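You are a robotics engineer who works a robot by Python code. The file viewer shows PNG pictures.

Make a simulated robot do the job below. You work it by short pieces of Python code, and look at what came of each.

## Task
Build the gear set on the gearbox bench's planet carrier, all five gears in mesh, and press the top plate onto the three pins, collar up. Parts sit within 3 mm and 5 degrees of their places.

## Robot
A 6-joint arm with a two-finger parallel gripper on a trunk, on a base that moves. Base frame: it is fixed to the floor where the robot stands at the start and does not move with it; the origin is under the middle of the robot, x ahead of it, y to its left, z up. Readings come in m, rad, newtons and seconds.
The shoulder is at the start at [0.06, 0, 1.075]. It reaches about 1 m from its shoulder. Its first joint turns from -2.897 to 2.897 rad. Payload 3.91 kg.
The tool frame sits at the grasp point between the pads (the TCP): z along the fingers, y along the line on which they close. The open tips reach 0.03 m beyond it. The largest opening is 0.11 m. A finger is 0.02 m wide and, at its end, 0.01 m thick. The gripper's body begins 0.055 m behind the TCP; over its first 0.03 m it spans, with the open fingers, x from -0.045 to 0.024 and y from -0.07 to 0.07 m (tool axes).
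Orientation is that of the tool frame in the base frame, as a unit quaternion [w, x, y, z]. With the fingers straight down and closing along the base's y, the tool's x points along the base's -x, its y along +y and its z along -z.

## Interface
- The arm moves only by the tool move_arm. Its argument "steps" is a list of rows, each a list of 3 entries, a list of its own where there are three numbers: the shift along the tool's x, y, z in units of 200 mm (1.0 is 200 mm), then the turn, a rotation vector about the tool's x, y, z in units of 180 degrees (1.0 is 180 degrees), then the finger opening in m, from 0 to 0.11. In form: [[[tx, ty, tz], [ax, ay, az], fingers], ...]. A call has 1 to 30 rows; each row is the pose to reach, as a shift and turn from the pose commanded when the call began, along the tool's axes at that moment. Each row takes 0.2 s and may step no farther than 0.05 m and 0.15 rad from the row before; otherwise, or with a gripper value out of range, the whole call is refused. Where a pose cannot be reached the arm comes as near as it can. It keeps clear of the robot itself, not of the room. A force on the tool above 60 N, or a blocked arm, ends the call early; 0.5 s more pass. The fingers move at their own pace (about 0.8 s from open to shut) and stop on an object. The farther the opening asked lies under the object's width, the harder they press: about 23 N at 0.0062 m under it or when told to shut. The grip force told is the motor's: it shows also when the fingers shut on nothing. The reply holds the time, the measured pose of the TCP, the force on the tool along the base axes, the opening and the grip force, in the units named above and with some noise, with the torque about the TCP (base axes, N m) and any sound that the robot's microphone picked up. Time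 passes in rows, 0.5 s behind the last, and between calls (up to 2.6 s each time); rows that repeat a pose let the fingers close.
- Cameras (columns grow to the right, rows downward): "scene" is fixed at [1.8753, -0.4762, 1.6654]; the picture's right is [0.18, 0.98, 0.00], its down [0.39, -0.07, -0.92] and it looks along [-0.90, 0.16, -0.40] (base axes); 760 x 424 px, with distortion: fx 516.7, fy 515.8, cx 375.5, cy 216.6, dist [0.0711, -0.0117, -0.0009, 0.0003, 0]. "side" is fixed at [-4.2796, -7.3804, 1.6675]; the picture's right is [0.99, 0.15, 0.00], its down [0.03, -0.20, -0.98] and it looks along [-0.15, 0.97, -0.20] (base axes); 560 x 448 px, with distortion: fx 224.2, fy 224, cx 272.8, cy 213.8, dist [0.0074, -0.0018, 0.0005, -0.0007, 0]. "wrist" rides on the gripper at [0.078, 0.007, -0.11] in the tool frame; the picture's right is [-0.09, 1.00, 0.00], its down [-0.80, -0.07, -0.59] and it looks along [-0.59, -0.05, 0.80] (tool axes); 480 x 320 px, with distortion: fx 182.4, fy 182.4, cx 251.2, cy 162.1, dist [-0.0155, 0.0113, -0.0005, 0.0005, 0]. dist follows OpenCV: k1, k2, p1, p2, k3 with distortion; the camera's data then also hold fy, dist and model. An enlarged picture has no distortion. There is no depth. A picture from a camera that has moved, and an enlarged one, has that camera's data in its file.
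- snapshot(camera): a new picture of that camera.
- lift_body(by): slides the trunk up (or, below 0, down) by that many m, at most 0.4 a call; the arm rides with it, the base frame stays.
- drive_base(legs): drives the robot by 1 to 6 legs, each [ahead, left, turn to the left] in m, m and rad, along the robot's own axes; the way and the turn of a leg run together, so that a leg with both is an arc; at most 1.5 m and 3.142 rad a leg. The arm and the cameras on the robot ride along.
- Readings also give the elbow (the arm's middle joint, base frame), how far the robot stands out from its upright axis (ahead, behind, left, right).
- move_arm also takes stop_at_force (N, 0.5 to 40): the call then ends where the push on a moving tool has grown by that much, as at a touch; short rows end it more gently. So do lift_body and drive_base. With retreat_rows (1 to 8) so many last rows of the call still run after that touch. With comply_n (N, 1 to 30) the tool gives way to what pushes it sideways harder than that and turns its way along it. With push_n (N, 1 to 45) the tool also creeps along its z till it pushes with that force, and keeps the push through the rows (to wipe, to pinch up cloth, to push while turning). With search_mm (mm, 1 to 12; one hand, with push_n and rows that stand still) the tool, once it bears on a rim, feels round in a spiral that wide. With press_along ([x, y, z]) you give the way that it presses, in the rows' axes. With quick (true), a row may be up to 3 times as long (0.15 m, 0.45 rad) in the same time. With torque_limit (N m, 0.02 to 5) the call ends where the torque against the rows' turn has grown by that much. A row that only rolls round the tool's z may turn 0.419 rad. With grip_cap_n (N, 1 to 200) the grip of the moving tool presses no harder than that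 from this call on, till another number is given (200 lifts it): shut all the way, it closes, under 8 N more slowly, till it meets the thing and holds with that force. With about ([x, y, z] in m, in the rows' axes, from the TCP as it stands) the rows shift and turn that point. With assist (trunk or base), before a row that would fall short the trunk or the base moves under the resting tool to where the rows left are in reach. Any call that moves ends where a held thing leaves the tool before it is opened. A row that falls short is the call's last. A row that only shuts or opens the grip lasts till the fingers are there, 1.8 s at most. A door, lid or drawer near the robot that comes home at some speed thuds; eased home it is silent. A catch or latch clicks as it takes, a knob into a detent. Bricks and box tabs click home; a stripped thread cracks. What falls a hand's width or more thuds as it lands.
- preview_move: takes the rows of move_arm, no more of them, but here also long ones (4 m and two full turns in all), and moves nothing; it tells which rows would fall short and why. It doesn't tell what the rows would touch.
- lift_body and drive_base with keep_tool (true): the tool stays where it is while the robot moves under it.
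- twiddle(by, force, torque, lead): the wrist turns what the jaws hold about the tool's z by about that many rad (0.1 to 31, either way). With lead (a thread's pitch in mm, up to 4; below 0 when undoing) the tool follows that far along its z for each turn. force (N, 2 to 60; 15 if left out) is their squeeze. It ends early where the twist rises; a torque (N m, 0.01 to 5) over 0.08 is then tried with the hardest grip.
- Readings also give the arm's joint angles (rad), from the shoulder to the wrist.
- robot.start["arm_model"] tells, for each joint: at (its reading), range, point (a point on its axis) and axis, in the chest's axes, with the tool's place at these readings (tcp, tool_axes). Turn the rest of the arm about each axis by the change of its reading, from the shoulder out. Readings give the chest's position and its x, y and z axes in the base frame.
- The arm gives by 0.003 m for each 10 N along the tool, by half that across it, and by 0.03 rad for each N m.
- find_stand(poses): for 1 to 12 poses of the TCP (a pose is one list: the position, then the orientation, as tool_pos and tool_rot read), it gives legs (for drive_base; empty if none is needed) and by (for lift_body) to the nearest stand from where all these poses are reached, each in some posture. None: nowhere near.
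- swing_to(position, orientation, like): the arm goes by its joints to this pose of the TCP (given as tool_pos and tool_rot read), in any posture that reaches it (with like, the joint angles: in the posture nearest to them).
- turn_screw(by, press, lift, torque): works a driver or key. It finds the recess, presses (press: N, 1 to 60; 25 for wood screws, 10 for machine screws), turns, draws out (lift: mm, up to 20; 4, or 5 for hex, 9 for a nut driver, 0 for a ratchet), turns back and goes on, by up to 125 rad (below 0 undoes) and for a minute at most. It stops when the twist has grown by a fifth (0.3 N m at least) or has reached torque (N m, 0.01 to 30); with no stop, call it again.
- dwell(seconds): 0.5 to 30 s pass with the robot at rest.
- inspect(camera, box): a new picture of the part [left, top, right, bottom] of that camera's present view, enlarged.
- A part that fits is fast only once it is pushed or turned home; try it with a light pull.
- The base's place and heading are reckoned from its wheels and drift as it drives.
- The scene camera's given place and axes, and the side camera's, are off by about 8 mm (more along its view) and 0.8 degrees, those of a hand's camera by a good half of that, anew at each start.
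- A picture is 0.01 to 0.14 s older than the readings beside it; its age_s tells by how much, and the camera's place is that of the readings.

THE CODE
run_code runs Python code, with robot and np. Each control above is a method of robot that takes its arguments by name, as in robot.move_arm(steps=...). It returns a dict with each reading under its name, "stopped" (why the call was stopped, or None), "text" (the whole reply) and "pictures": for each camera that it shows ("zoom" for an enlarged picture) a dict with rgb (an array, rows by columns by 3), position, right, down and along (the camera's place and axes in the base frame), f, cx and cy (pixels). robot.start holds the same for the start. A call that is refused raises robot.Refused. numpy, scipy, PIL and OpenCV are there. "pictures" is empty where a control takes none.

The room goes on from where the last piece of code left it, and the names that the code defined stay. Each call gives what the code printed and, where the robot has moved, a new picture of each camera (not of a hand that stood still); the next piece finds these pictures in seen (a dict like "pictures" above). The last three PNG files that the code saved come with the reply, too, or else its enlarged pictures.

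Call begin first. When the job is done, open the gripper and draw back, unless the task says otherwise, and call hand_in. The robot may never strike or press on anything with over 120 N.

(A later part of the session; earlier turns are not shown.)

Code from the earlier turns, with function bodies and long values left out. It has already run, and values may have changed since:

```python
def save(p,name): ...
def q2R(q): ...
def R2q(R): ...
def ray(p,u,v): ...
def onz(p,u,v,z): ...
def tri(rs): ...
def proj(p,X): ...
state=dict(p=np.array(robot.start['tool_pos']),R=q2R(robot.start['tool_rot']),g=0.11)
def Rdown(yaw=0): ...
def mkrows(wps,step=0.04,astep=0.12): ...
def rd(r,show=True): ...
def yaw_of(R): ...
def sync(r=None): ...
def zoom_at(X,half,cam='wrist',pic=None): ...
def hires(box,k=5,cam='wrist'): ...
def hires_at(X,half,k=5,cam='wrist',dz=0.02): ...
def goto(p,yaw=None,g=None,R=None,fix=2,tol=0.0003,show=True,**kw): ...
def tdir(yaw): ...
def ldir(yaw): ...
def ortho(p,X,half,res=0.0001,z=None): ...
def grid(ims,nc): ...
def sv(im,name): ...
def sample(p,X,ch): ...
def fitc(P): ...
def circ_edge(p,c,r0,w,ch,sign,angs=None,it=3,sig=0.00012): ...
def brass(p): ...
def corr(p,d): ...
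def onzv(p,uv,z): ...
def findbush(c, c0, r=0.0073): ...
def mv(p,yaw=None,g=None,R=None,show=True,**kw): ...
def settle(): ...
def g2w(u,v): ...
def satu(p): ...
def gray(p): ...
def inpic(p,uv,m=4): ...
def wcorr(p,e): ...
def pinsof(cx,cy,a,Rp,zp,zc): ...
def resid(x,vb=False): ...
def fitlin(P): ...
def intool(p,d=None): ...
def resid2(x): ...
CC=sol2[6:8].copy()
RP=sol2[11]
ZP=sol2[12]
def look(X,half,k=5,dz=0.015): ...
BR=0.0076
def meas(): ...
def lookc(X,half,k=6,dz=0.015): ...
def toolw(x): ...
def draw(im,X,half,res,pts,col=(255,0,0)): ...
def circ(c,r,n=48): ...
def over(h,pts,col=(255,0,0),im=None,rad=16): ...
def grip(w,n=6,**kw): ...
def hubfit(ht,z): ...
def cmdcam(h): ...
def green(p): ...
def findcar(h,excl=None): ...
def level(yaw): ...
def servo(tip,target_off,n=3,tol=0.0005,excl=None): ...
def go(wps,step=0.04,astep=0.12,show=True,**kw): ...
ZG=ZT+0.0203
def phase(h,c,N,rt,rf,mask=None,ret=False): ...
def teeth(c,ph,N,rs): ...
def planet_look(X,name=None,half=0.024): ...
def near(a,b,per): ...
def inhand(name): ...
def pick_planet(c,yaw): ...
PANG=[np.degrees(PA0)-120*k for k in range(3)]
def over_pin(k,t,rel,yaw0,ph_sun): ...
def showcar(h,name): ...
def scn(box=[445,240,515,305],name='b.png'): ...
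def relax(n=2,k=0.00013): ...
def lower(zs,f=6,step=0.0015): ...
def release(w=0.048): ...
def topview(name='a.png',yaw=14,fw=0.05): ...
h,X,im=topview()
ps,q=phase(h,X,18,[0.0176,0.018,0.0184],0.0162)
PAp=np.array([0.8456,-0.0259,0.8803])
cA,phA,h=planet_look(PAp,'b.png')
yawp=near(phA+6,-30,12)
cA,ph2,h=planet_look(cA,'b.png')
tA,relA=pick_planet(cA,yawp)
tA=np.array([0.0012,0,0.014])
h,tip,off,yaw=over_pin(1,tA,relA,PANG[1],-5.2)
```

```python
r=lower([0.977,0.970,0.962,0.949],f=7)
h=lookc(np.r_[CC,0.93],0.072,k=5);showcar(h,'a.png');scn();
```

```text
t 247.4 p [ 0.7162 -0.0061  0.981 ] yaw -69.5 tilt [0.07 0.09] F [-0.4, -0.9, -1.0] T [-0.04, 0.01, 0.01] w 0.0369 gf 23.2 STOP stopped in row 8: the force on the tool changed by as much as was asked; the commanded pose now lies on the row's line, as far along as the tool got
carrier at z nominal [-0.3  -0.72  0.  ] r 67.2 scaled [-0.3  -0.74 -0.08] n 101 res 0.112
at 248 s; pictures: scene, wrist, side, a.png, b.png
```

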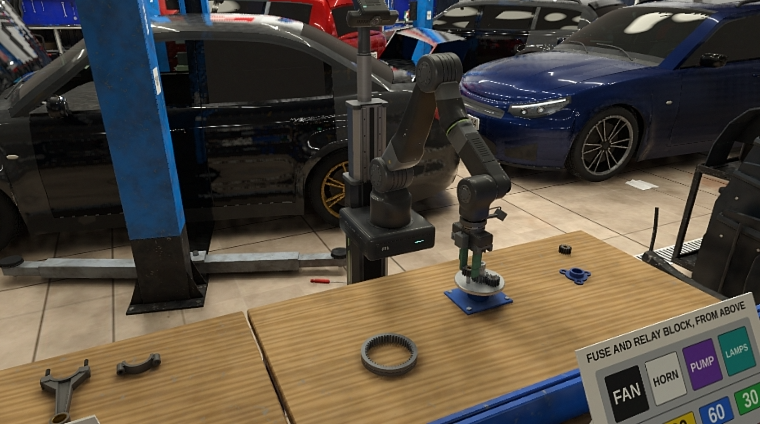

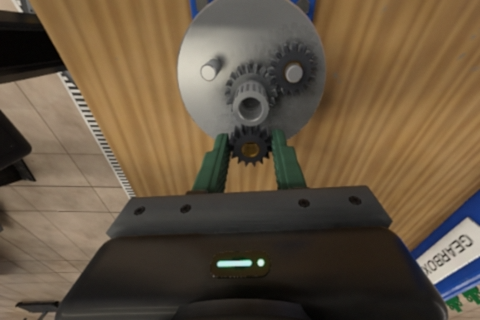

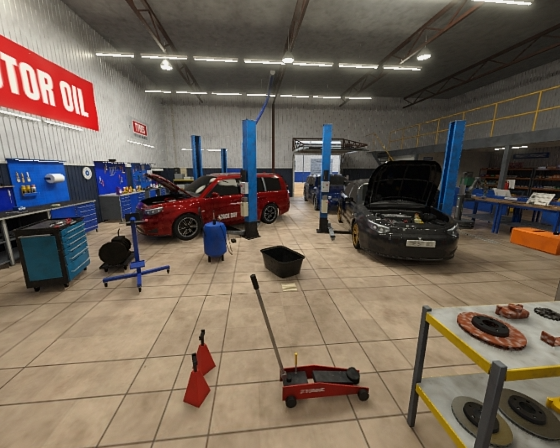

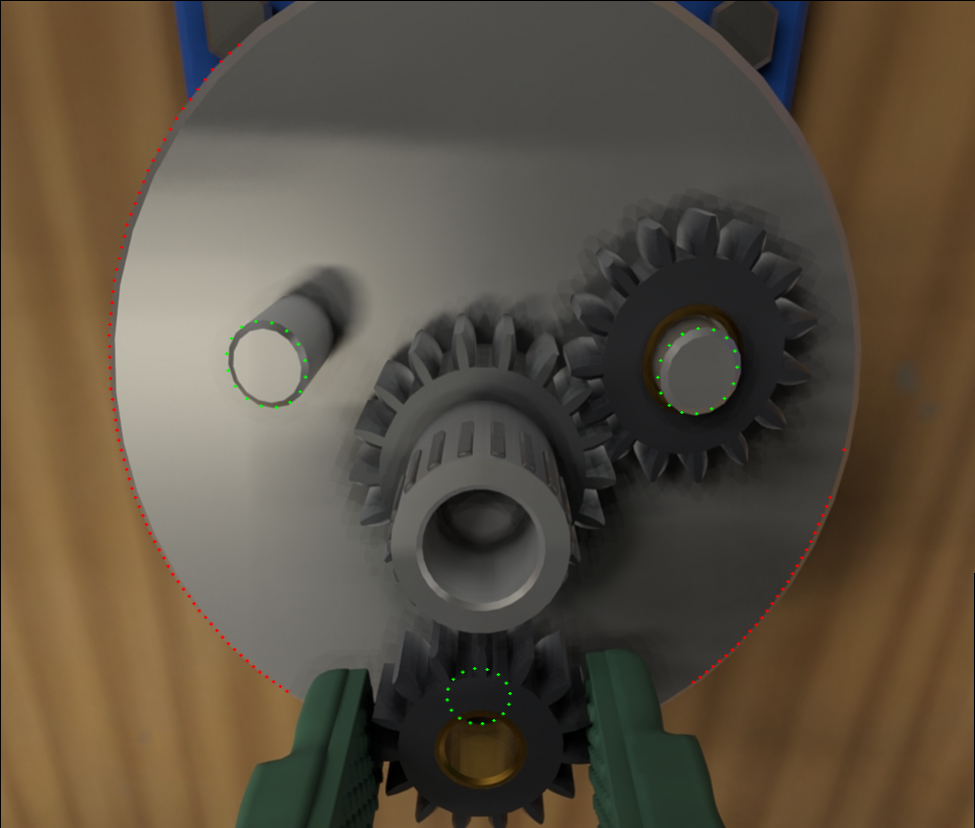

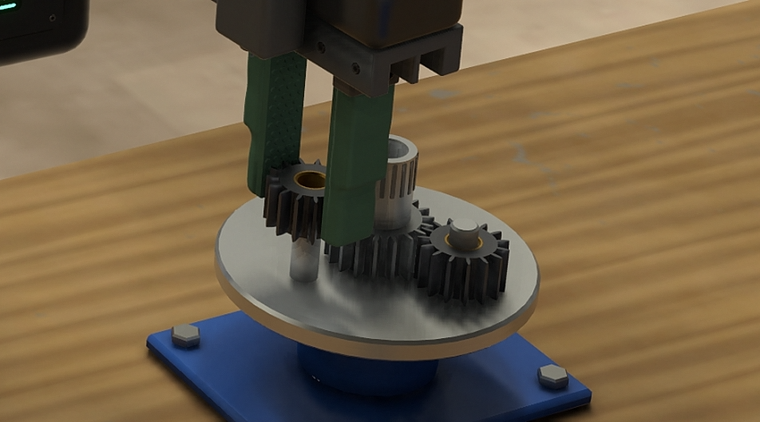

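```python
h=servo(tip,off,2,tol=0.0003)
r=lower([0.977,0.970,0.962,0.949],f=8)
h=lookc(np.r_[CC,0.93],0.072,k=5);showcar(h,'a.png');scn();
```

```text
carrier at z nominal [-0.3  -0.66  0.  ] r 67.18 scaled [-0.29 -0.69 -0.11] n 100 res 0.133
  err [-0.31 -0.71]
carrier at z nominal [-0.4  -0.62  0.  ] r 67.26 scaled [-0.41 -0.6   0.09] n 91 res 0.12
  err [-0.23 -0.19]
t 250.1 p [ 0.7148 -0.0068  0.9765] yaw -69.6 tilt [0.07 0.09] F [0.5, 0.3, -1.9] T [0.01, 0.01, 0.0] w 0.0369 gf 23.0  
  F [-0.1 -0.4  0.1]
t 252.0 p [ 0.7151 -0.0067  0.9691] yaw -69.6 tilt [0.07 0.09] F [-0.8, -0.7, -0.8] T [-0.01, 0.0, 0.04] w 0.0369 gf 23.2  
  F [ 0.2 -1.1 -1.7]
t 255.0 p [ 0.715  -0.0071  0.9632] yaw -69.5 tilt [0.13 0.19] F [2.1, -0.1, -0.1] T [-0.01, -0.03, 0.02] w 0.0369 gf 23.1  
  F [ 1.4  1.4 -1.1]
t 258.8 p [ 0.7161 -0.0079  0.9543] yaw -69.6 tilt [-0.06  0.32] F [-1.9, 1.6, 0.4] T [0.02, 0.04, 0.03] w 0.0369 gf 23.2 STOP stopped in row 8: the force on the tool changed by as much as was asked; the commanded pose now lies on the row's line, as far along as the tool got
carrier at z nominal [-0.04 -0.31  0.  ] r 66.86 scaled [ 0.02 -0.55 -0.83] n 89 res 0.113
at 259 s; pictures: scene, wrist, side, a.png, b.png
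```

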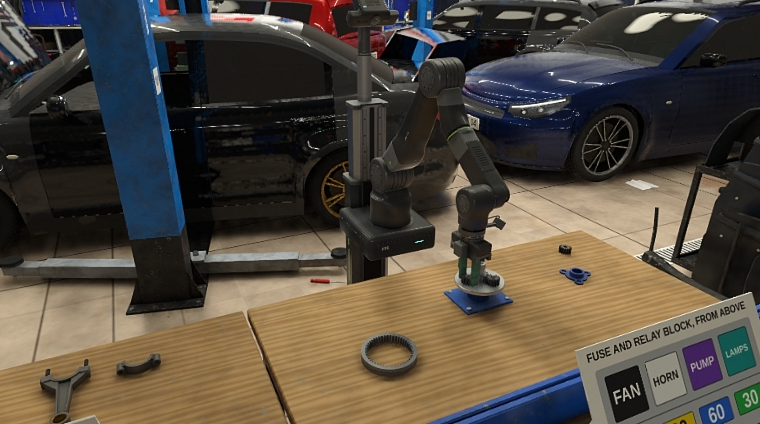

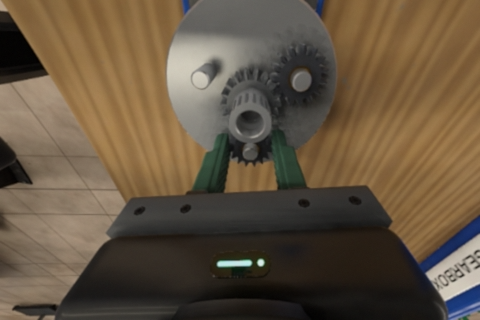

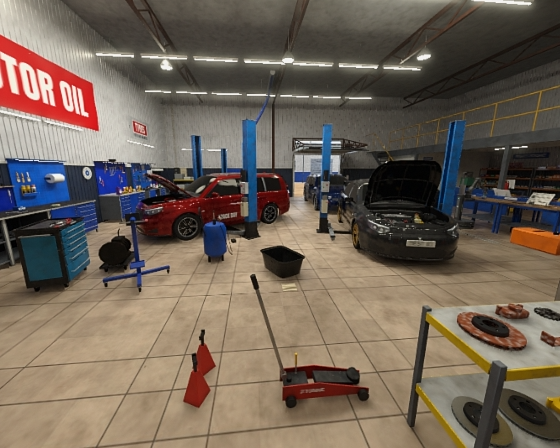

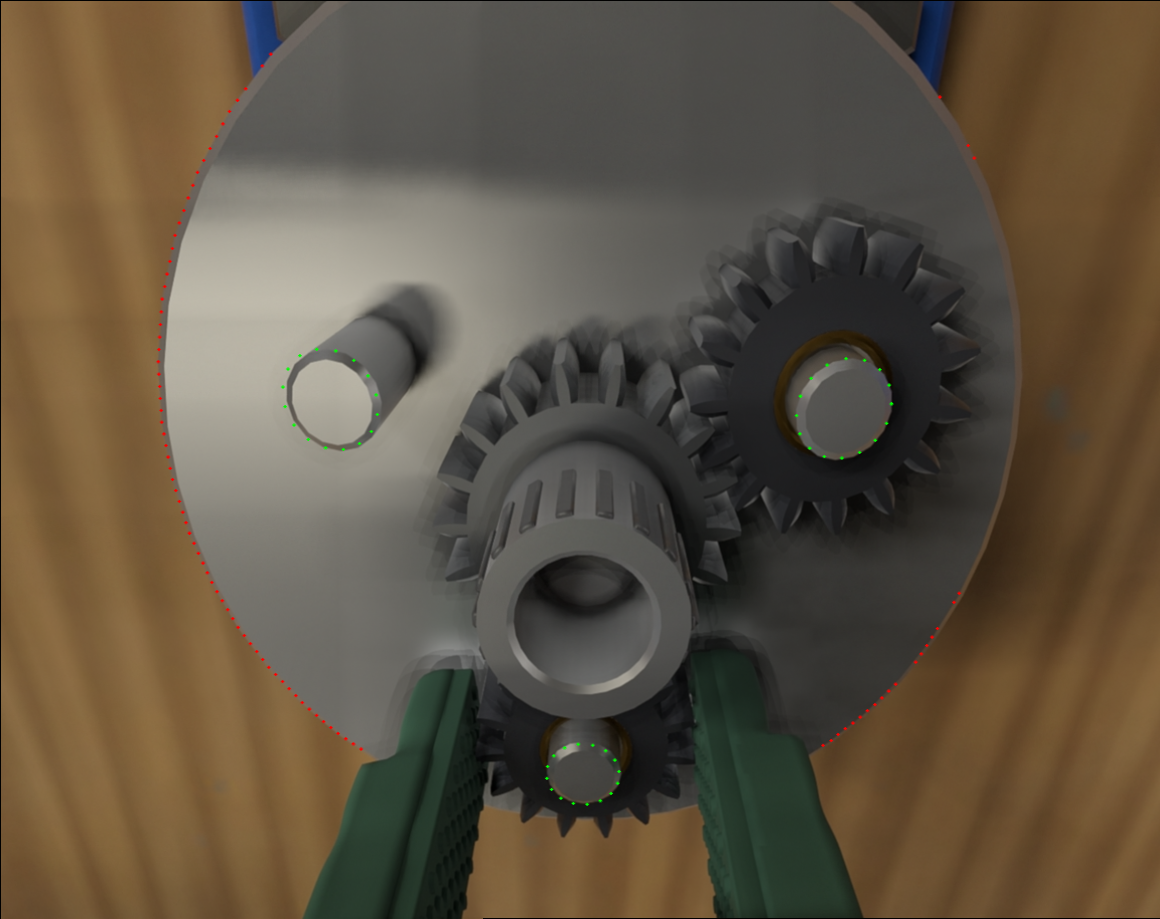

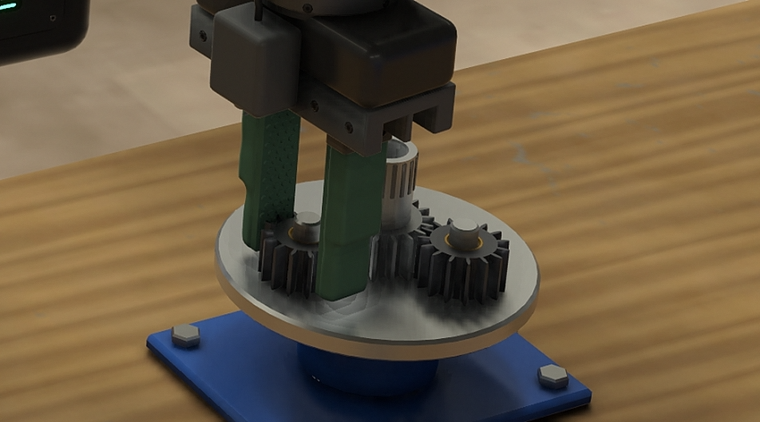

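```python
release()
h,X,im=topview('c.png')
ps,q=phase(h,X,18,[0.0176,0.018,0.0184],0.0162);print(ps,q)
sv(draw(im,X,0.07,0.00014,teeth(X,-5.2,18,[0.018,0.0215])),'c.png')
PCp=np.array([0.493,0.4034,0.8803])
mv(np.r_[PCp[:2],1.025],11.5,0.06,show=False);mv(np.r_[PCp[:2],0.95],show=False)
cC,phC,h=planet_look(PCp,'b.png')
yawp=near(phC+6,11.5,12);print(yawp)
mv(np.r_[cC[:2],0.92],yawp,show=False)
cC,ph2,h=planet_look(cC,'b.png')
tC,relC=pick_planet(cC,yawp)
```

```text
carrier at z nominal [-0.14 -0.25  0.  ] r 66.48 scaled [ 0.23 -0.25 -2.47] n 96 res 0.094
-4.034507653407873 0.16628424888267213
bush [0.4902 0.402  0.8803] r 7.475 phase 6.0 q 0.49
12.002122648874305
bush [0.4905 0.4028 0.8803] r 7.445 phase 5.97 q 0.54
t 274.0 p [0.4914 0.4042 0.8976] yaw 11.9 tilt [ 0.13 -0.1 ] F [0.1, 0.9, -0.3] T [0.03, 0.01, -0.04] w 0.0602 gf 0.0  
t 276.6 p [0.4919 0.4042 0.8978] yaw 11.8 tilt [0.09 0.24] F [-0.6, -0.8, -0.8] T [0.02, -0.03, 0.01] w 0.0369 gf 22.8  
t 278.5 p [0.4917 0.4013 0.9712] yaw 11.9 tilt [-0.01  0.11] F [-0.5, 0.1, -0.8] T [0.0, -0.01, -0.01] w 0.0369 gf 23.2  
bush [0.4893 0.4025 0.9553] r 7.466 phase 5.55 q 0.51
in hand [ 0.0012 -0.0001  0.0147] tooth rel. to heading -6.24
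at 279 s; pictures: scene, wrist, side, c.png, b.png, a.png
```

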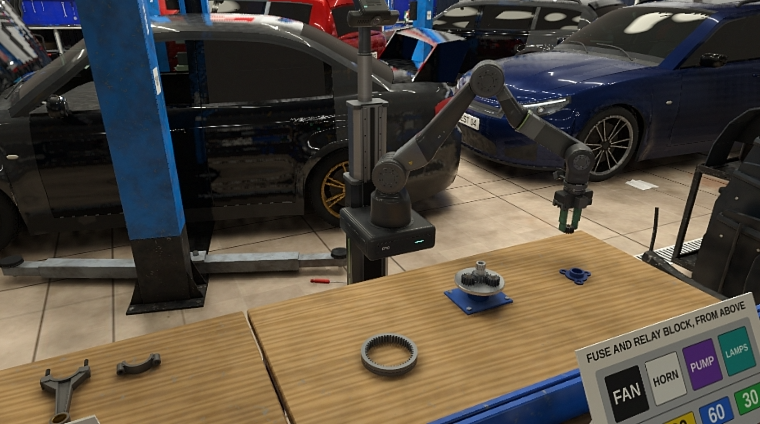

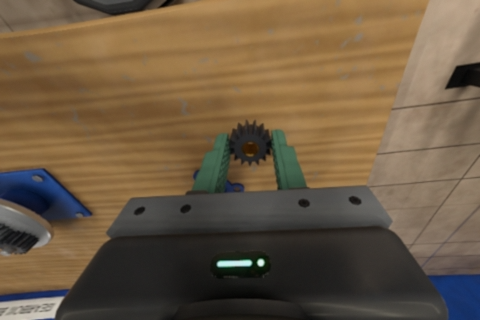

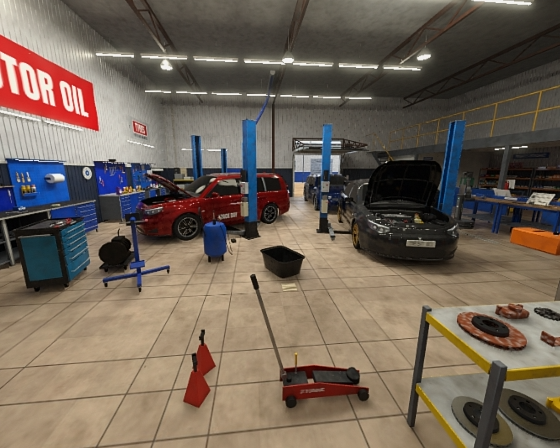

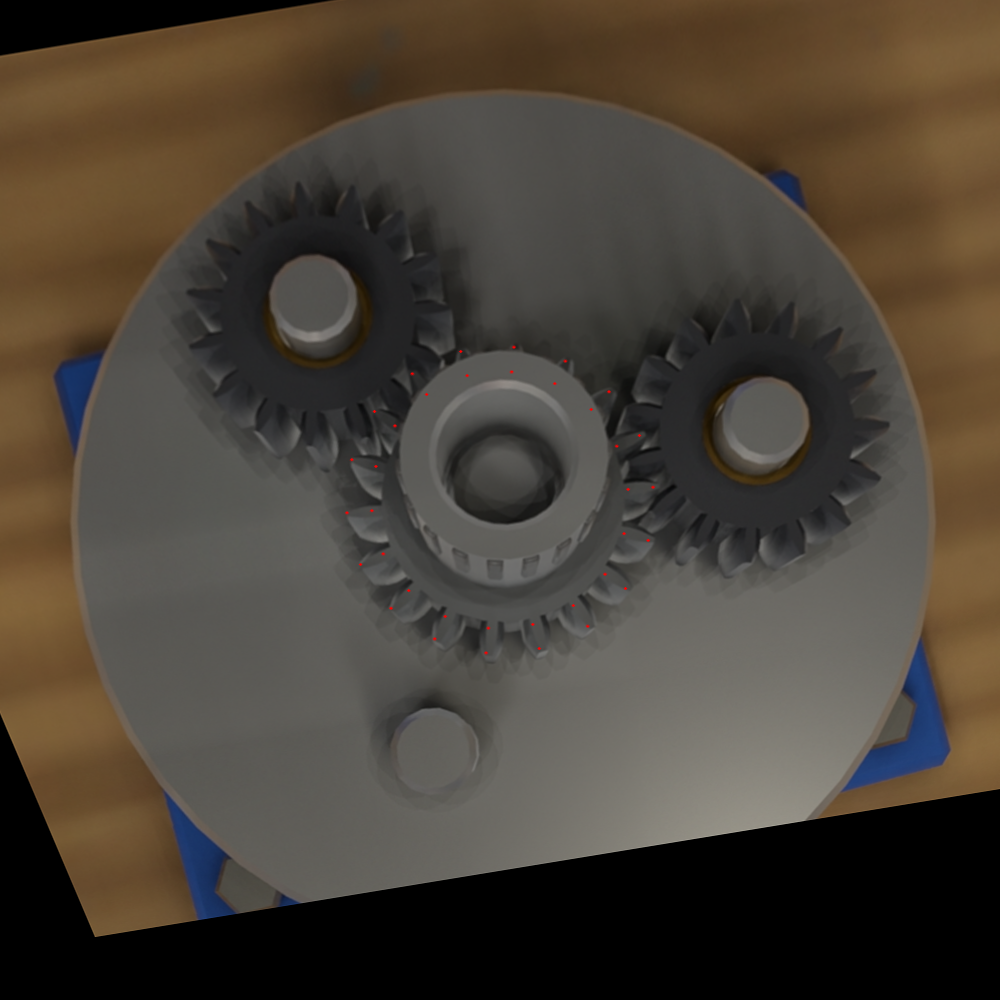

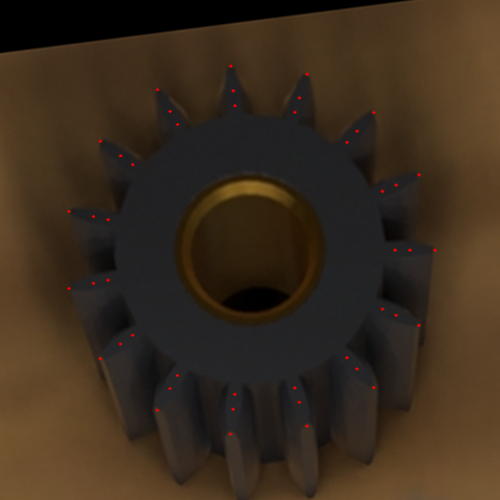

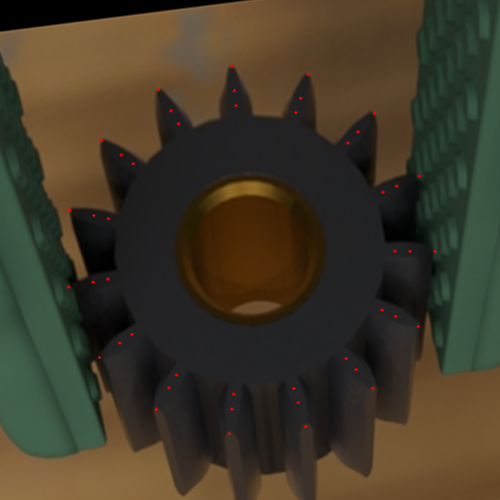

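```python
tC=np.array([0.0,-0.0002,0.0167])
def over_pin(k,t,rel,yaw0,ph_sun):
    a=PANG[k]
    gap=near(ph_sun+10,a,20)-a
    want=a+180-gap*18/15
    yaw=near(want-rel,yaw0,24);off=RP*tdir(a)[:2];tip=t+[0,0,0.0203]
    print('gap',gap,'yaw',yaw)
    p=np.r_[CC+off-(Rdown(yaw)@tip)[:2],1.03]
    mv(np.r_[state['p'][:2],1.03],show=False);mv(p,yaw,show=False);mv(np.r_[p[:2],ZP+tip[2]+0.004],step=0.01,stop_at_force=5)
    h=servo(tip,off,4)
    return h,tip,off,yaw
h,tip,off,yaw=over_pin(2,tC,relC,-15,-5.0)
showcar(h,'a.png');scn();
```

```text
gap 0.12510674190758664 yaw -9.033616300681292
t 285.1 p [0.6699 0.0389 0.9893] yaw -8.9 tilt [-0.22  0.13] F [-0.3, 0.8, -1.5] T [0.01, -0.01, 0.02] w 0.0369 gf 23.1  
carrier at z nominal [-0.6  1.2  0. ] r 66.84 scaled [ 0.07  1.03 -1.07] n 57 res 0.077
  err [-0.11  0.99]
carrier at z nominal [0.09 0.04 0.  ] r 66.89 scaled [ 0.67 -0.12 -0.92] n 55 res 0.078
  err [ 0.61 -0.99]
carrier at z nominal [-0.31 -0.48  0.  ] r 66.92 scaled [ 0.22 -0.63 -0.85] n 55 res 0.072
  err [-0.24 -0.62]
carrier at z nominal [-1.88 -0.39  0.  ] r 66.6 scaled [-0.81 -0.68 -1.73] n 53 res 0.083
  err [-1.39 -0.16]
carrier at z nominal [-1.88 -0.39  0.  ] r 66.6 scaled [-0.81 -0.68 -1.73] n 53 res 0.083
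at 289 s; pictures: scene, wrist, side, a.png, b.png
```

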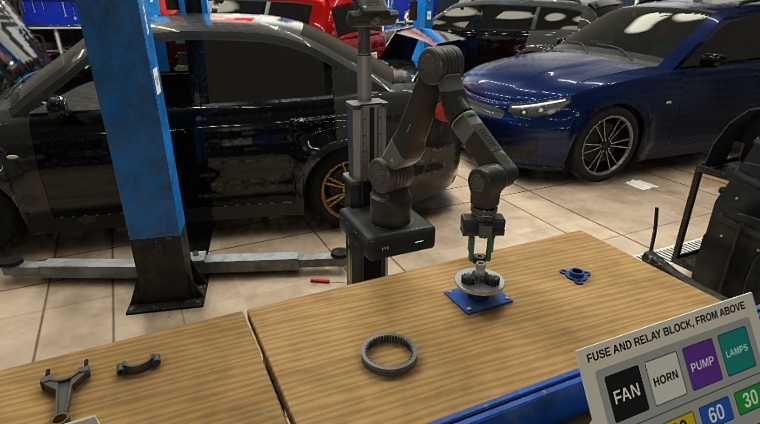

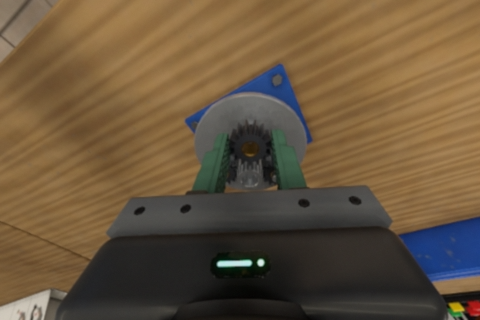

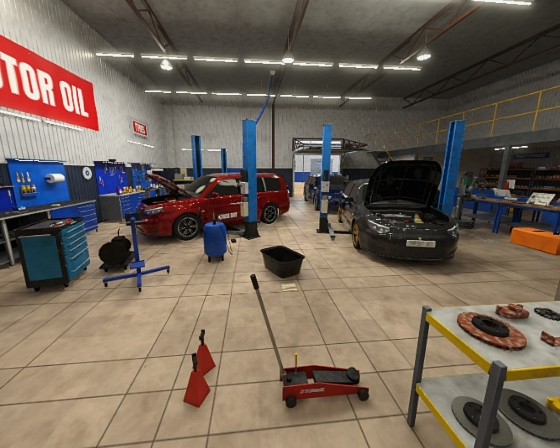

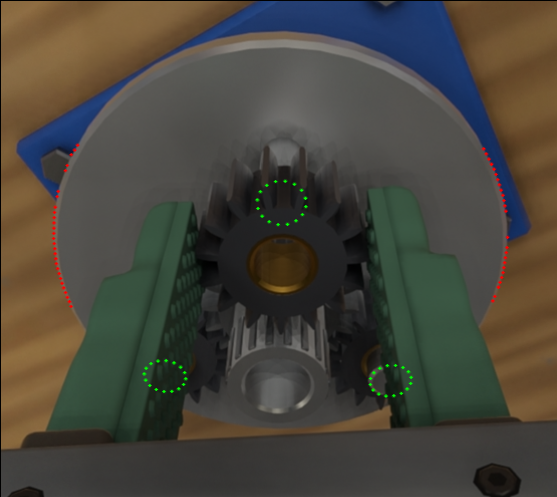

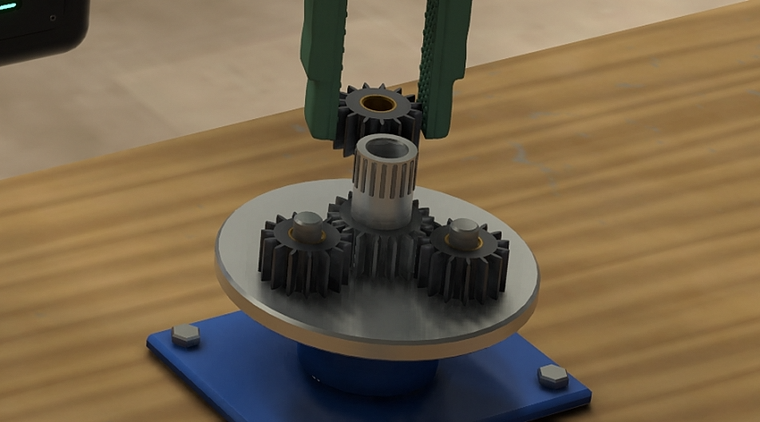

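```python
p=CC+[-0.0001,-0.0001]+off-(h['Rm']@tip)[:2]
print(p-state['p'][:2]);mv(np.r_[p,0.987],show=False)
r=lower([0.979,0.972,0.964,0.951],f=8)
if r['stopped'] and state['p'][2]>0.96:
    relax()
h=lookc(np.r_[CC,0.93],0.072,k=5);showcar(h,'a.png');scn();
```

```text
[0.001  0.0004]
t 291.0 p [0.6695 0.0404 0.98  ] yaw -8.9 tilt [-0.23  0.02] F [-0.5, -2.9, -0.6] T [-0.09, 0.02, 0.0] w 0.0369 gf 23.0  
  F [-1.8 -0.6 -1.4]
t 294.3 p [0.671  0.0386 0.973 ] yaw -9.2 tilt [-0.46  0.04] F [-2.1, -1.0, 0.1] T [-0.03, 0.06, 0.03] w 0.0369 gf 23.2  
  F [-0.3  0.5 -1.7]
t 297.5 p [0.6708 0.0383 0.9655] yaw -9.2 tilt [-0.33  0.14] F [-2.7, 0.1, -1.1] T [0.03, 0.02, 0.0] w 0.0369 gf 23.0  
  F [-0.8  0.2 -1.3]
t 301.4 p [0.671  0.0391 0.9575] yaw -9.1 tilt [0.13 0.22] F [-0.1, 0.0, -0.3] T [0.03, -0.02, 0.04] w 0.0369 gf 23.0 STOP stopped in row 9: the force on the tool changed by as much as was asked; the commanded pose now lies on the row's line, as far along as the tool got
carrier at z nominal [-0.52 -0.39  0.  ] r 67.24 scaled [-0.54 -0.39  0.03] n 71 res 0.109
at 302 s; pictures: scene, wrist, side, a.png, b.png
```

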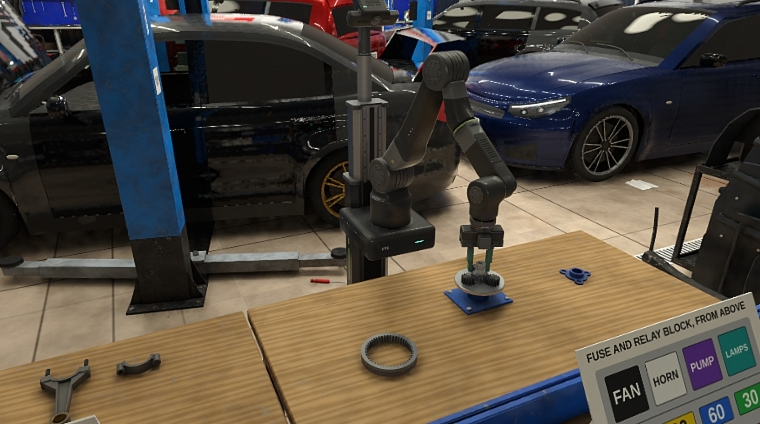

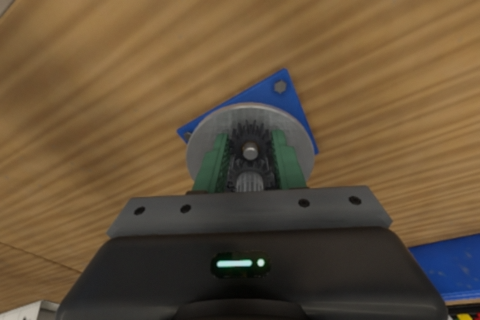

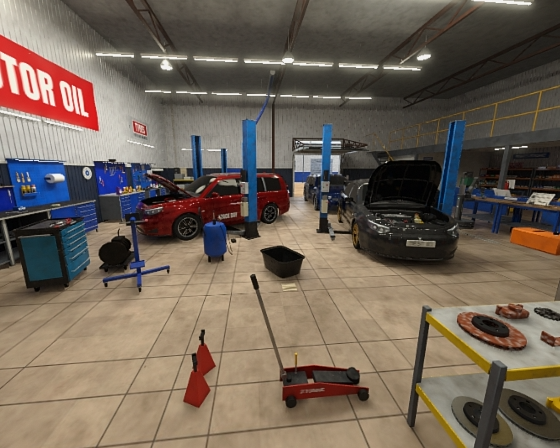

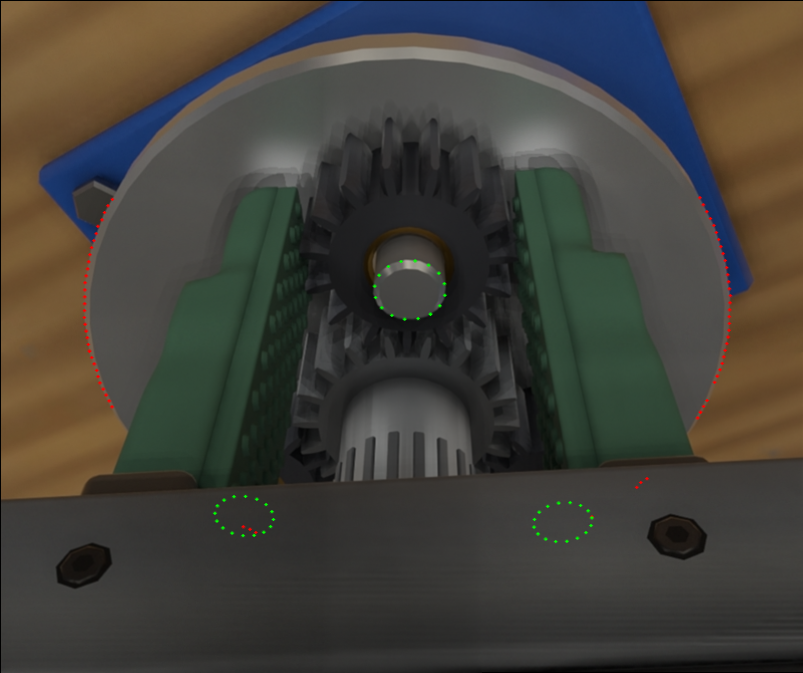

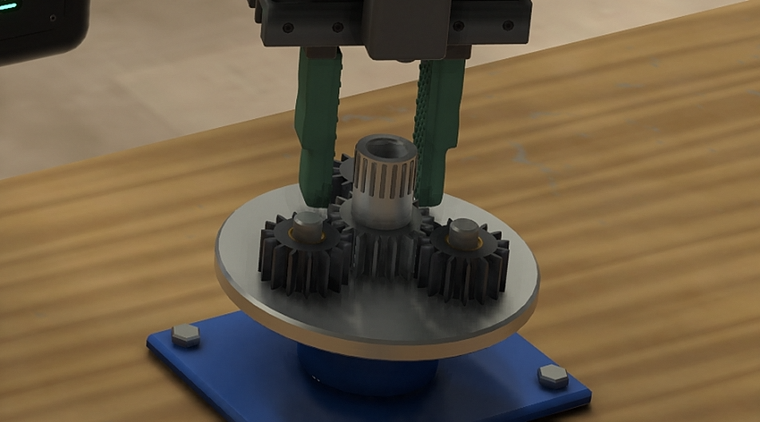

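```python
release()
def carphases(h,X,im,name='a.png'):
    out=[]
    for a in PANG:
        c=X+RP*tdir(a)
        try:
            cc,r0,P,res=circ_edge(h,c,BR,0.0012,brass(h),-1)
            if np.linalg.norm(cc-c)<0.0015: print(((cc-c)*1000).round(2),round(r0*1000,2),end=' ');c=cc
        except Exception as e: pass
        ph,q=phase(h,c,15,[0.0143,0.0146,0.0149],0.0128)
        g=near(ph+12,a,24)-a;print('pin',round(a,1),'outer gap off by',round(g,2),'q',round(q,2));out.append(g)
        im=draw(im,X,0.07,0.00014,teeth(c,ph,15,[0.0145,0.0185]))
    sv(im,name);return out
h,X,im=topview(fw=0.045)
gaps=carphases(h,X,im)
```

```text
carrier at z nominal [1.54 1.6  0.  ] r 67.14 scaled [ 1.6   1.61 -0.3 ] n 102 res 0.069
[0.4 0.4 0. ] 7.91 pin 44.9 outer gap off by -0.88 q 0.3
[ 0.5  -0.18  0.  ] 7.81 pin -75.1 outer gap off by 0.39 q 0.34
[-0.13 -0.23  0.  ] 7.71 pin -195.1 outer gap off by -0.22 q 0.56
at 307 s; pictures: scene, wrist, side, a.png
```

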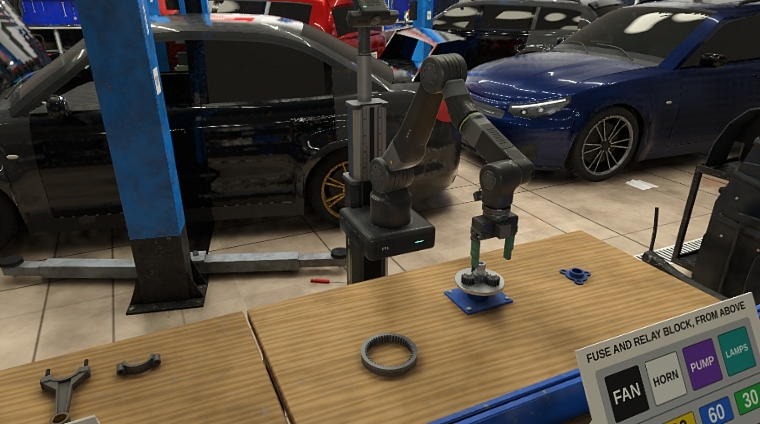

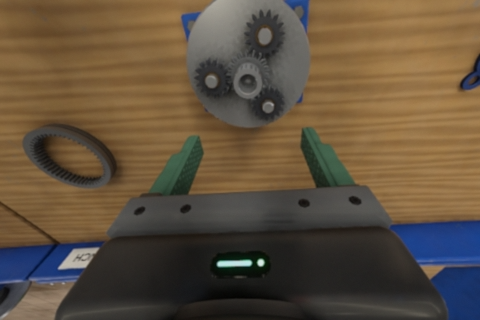

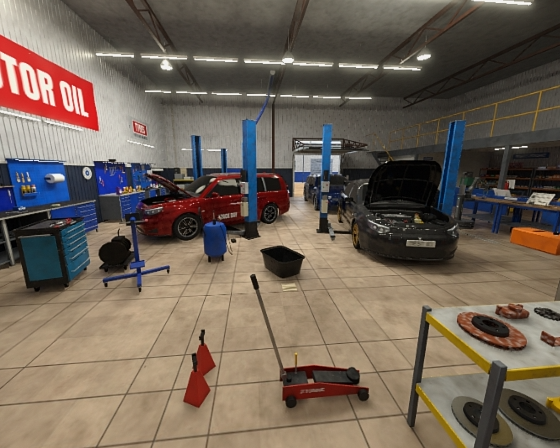

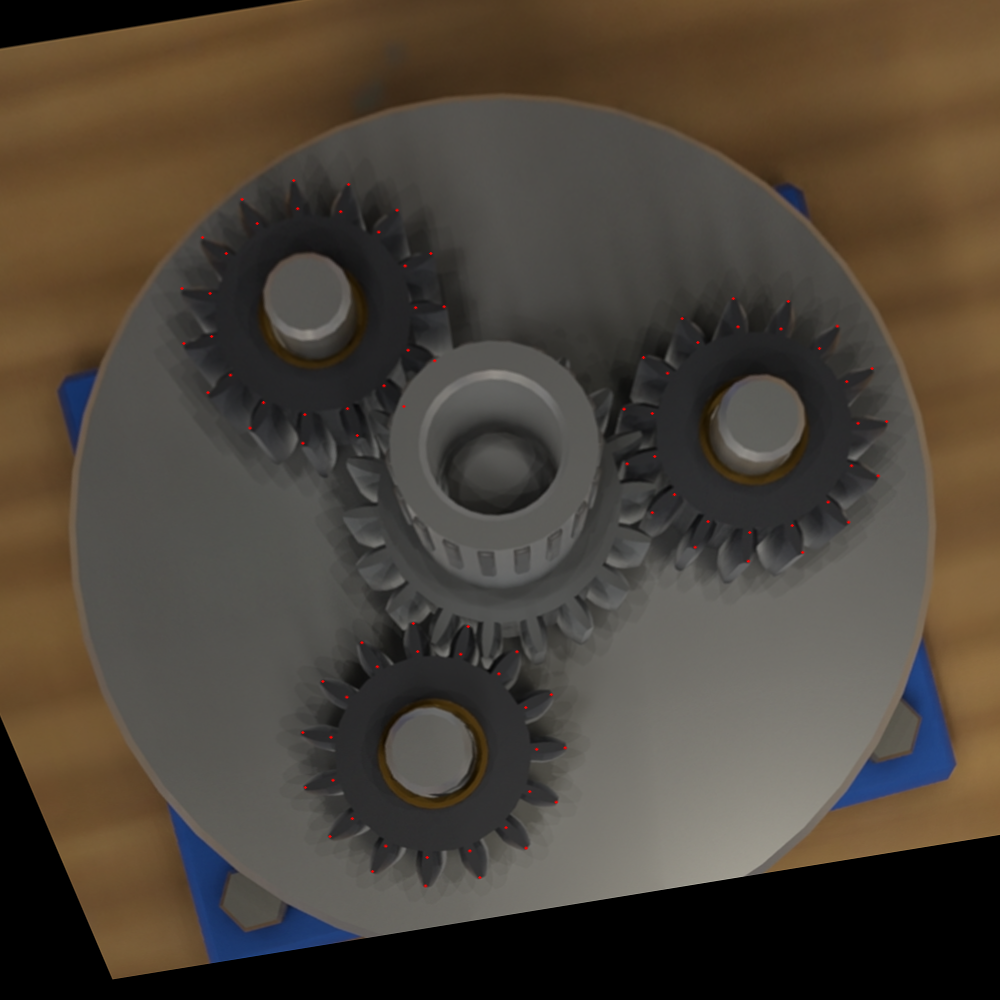

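```python
RG=np.array([0.9099,-0.263,0.8803]);RO=0.0653;RR=0.0564
def anchor():
    """take the position from the readings (mean of the noise is kept by small moves)"""
    r=robot.dwell(seconds=0.5);rd(r,False);e=np.array(r['tool_pos'])-state['p'];print('anchor',(e*1000).round(1));state['p']=state['p']+e
def findring(h,c0,w=0.004):
    c0=np.array(c0);an=np.linspace(0,2*np.pi,240,endpoint=False);U=np.c_[np.cos(an),np.sin(an),0*an]
    g=green(h)
    ok=(U@(h['position']-c0)<RO-0.002)&inpic(h,proj(h,c0+U*(RO+0.004)))&(sample(h,c0+U*RO,g)<0.1)
    cc,r0,P,res=circ_edge(h,c0,RO,w,satu(h),1,angs=an[ok],sig=0.0002)
    ph,q=phase(h,cc,48,[r0-0.0096,r0-0.0101,r0-0.0106],r0-0.007,mask=lambda Y:(sample(h,Y,g)<0.1)&inpic(h,proj(h,Y)))
    print('ring',cc,'r',round(r0*1000,2),'n',len(P),'res',round(np.median(np.abs(res))*1000,3),'phase',round(ph,2),'q',round(q,2))
    return cc,r0,ph,P
mv([0.87,-0.15,1.025],15,0.09,show=False);mv([0.915,-0.25,0.97],15,show=False);anchor()
h=lookc(RG,0.072,k=5,dz=0.01);cR,r0,phR,P=findring(h,RG)
im=draw(ortho(h,cR,0.07,0.00014),cR,0.07,0.00014,np.vstack([P,teeth(cR,phR,48,[0.0515,0.055])]));sv(im,'a.png')
```

```text
anchor [ 1.2  1.3 -2.9]
ring [ 0.9101 -0.2642  0.8803] r 65.18 n 174 res 0.039 phase 3.75 q 0.61
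at 312 s; pictures: scene, wrist, side, a.png
```

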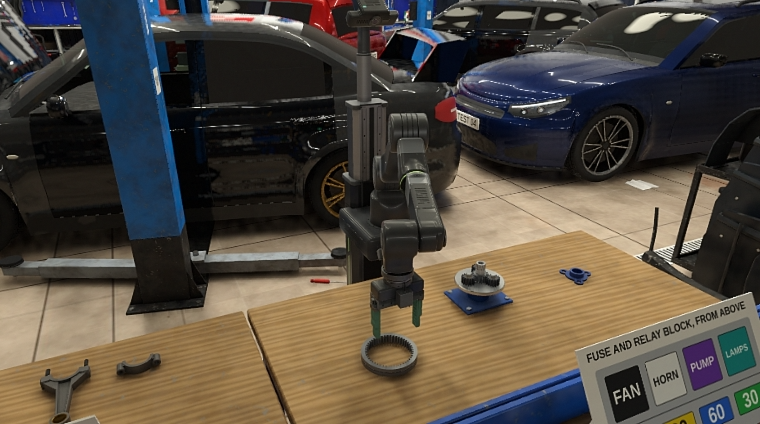

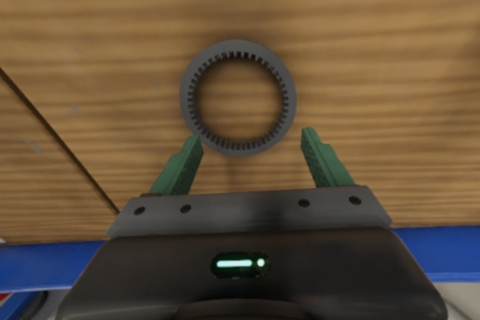

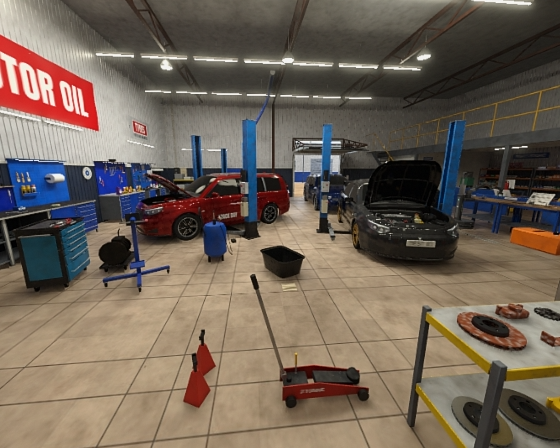

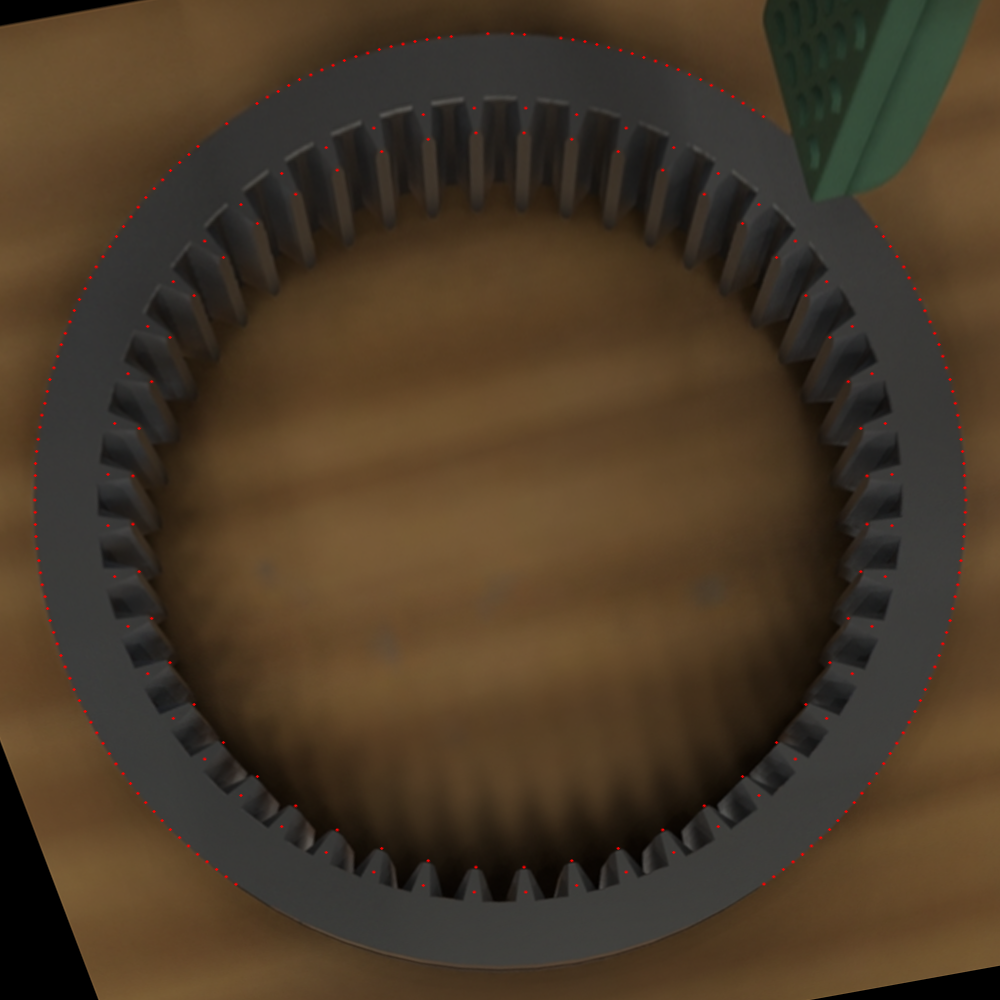

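```python
yawR=11.25;RGRIP=0.0582
pg=cR+RGRIP*ldir(yawR)
mv(np.r_[pg[:2],0.96],yawR,0.032,show=False);mv(np.r_[pg[:2],0.92],show=False)
h=lookc(cR,0.072,k=5,dz=0.01);cR2,r0,phR,P=findring(h,cR)
c3=h['position']+(cR2-h['position'])*0.06525/r0;print(c3)
pg=(cR2+c3)/2+RGRIP*ldir(yawR)
mv(np.r_[pg[:2],0.915],show=False)
r=mv(np.r_[pg[:2],0.893],step=0.003,stop_at_force=4)
h=lookc(cR,0.072,k=5,dz=0.01);cR3,r0,phR,P=findring(h,cR2);sv(over(h,P),'a.png')
c3=h['position']+(cR3-h['position'])*0.06525/r0;print(c3,h['Rm'].T@(c3-state['p']))
scn([350,310,440,385]);
```

```text
ring [ 0.9111 -0.2635  0.8803] r 65.25 n 141 res 0.034 phase 3.74 q 0.61
[ 0.9111 -0.2635  0.8803]
t 316.8 p [ 0.8979 -0.2058  0.8926] yaw 11.0 tilt [-0.14  0.22] F [-0.8, 0.2, -0.1] T [0.05, -0.02, -0.01] w 0.0325 gf 0.1  
ring [ 0.9107 -0.2621  0.8803] r 64.68 n 115 res 0.053 phase -3.72 q 0.45
[ 0.9115 -0.2625  0.8792] [-0.0009 -0.0574  0.0134]
at 317 s; pictures: scene, wrist, side, a.png, b.png
```

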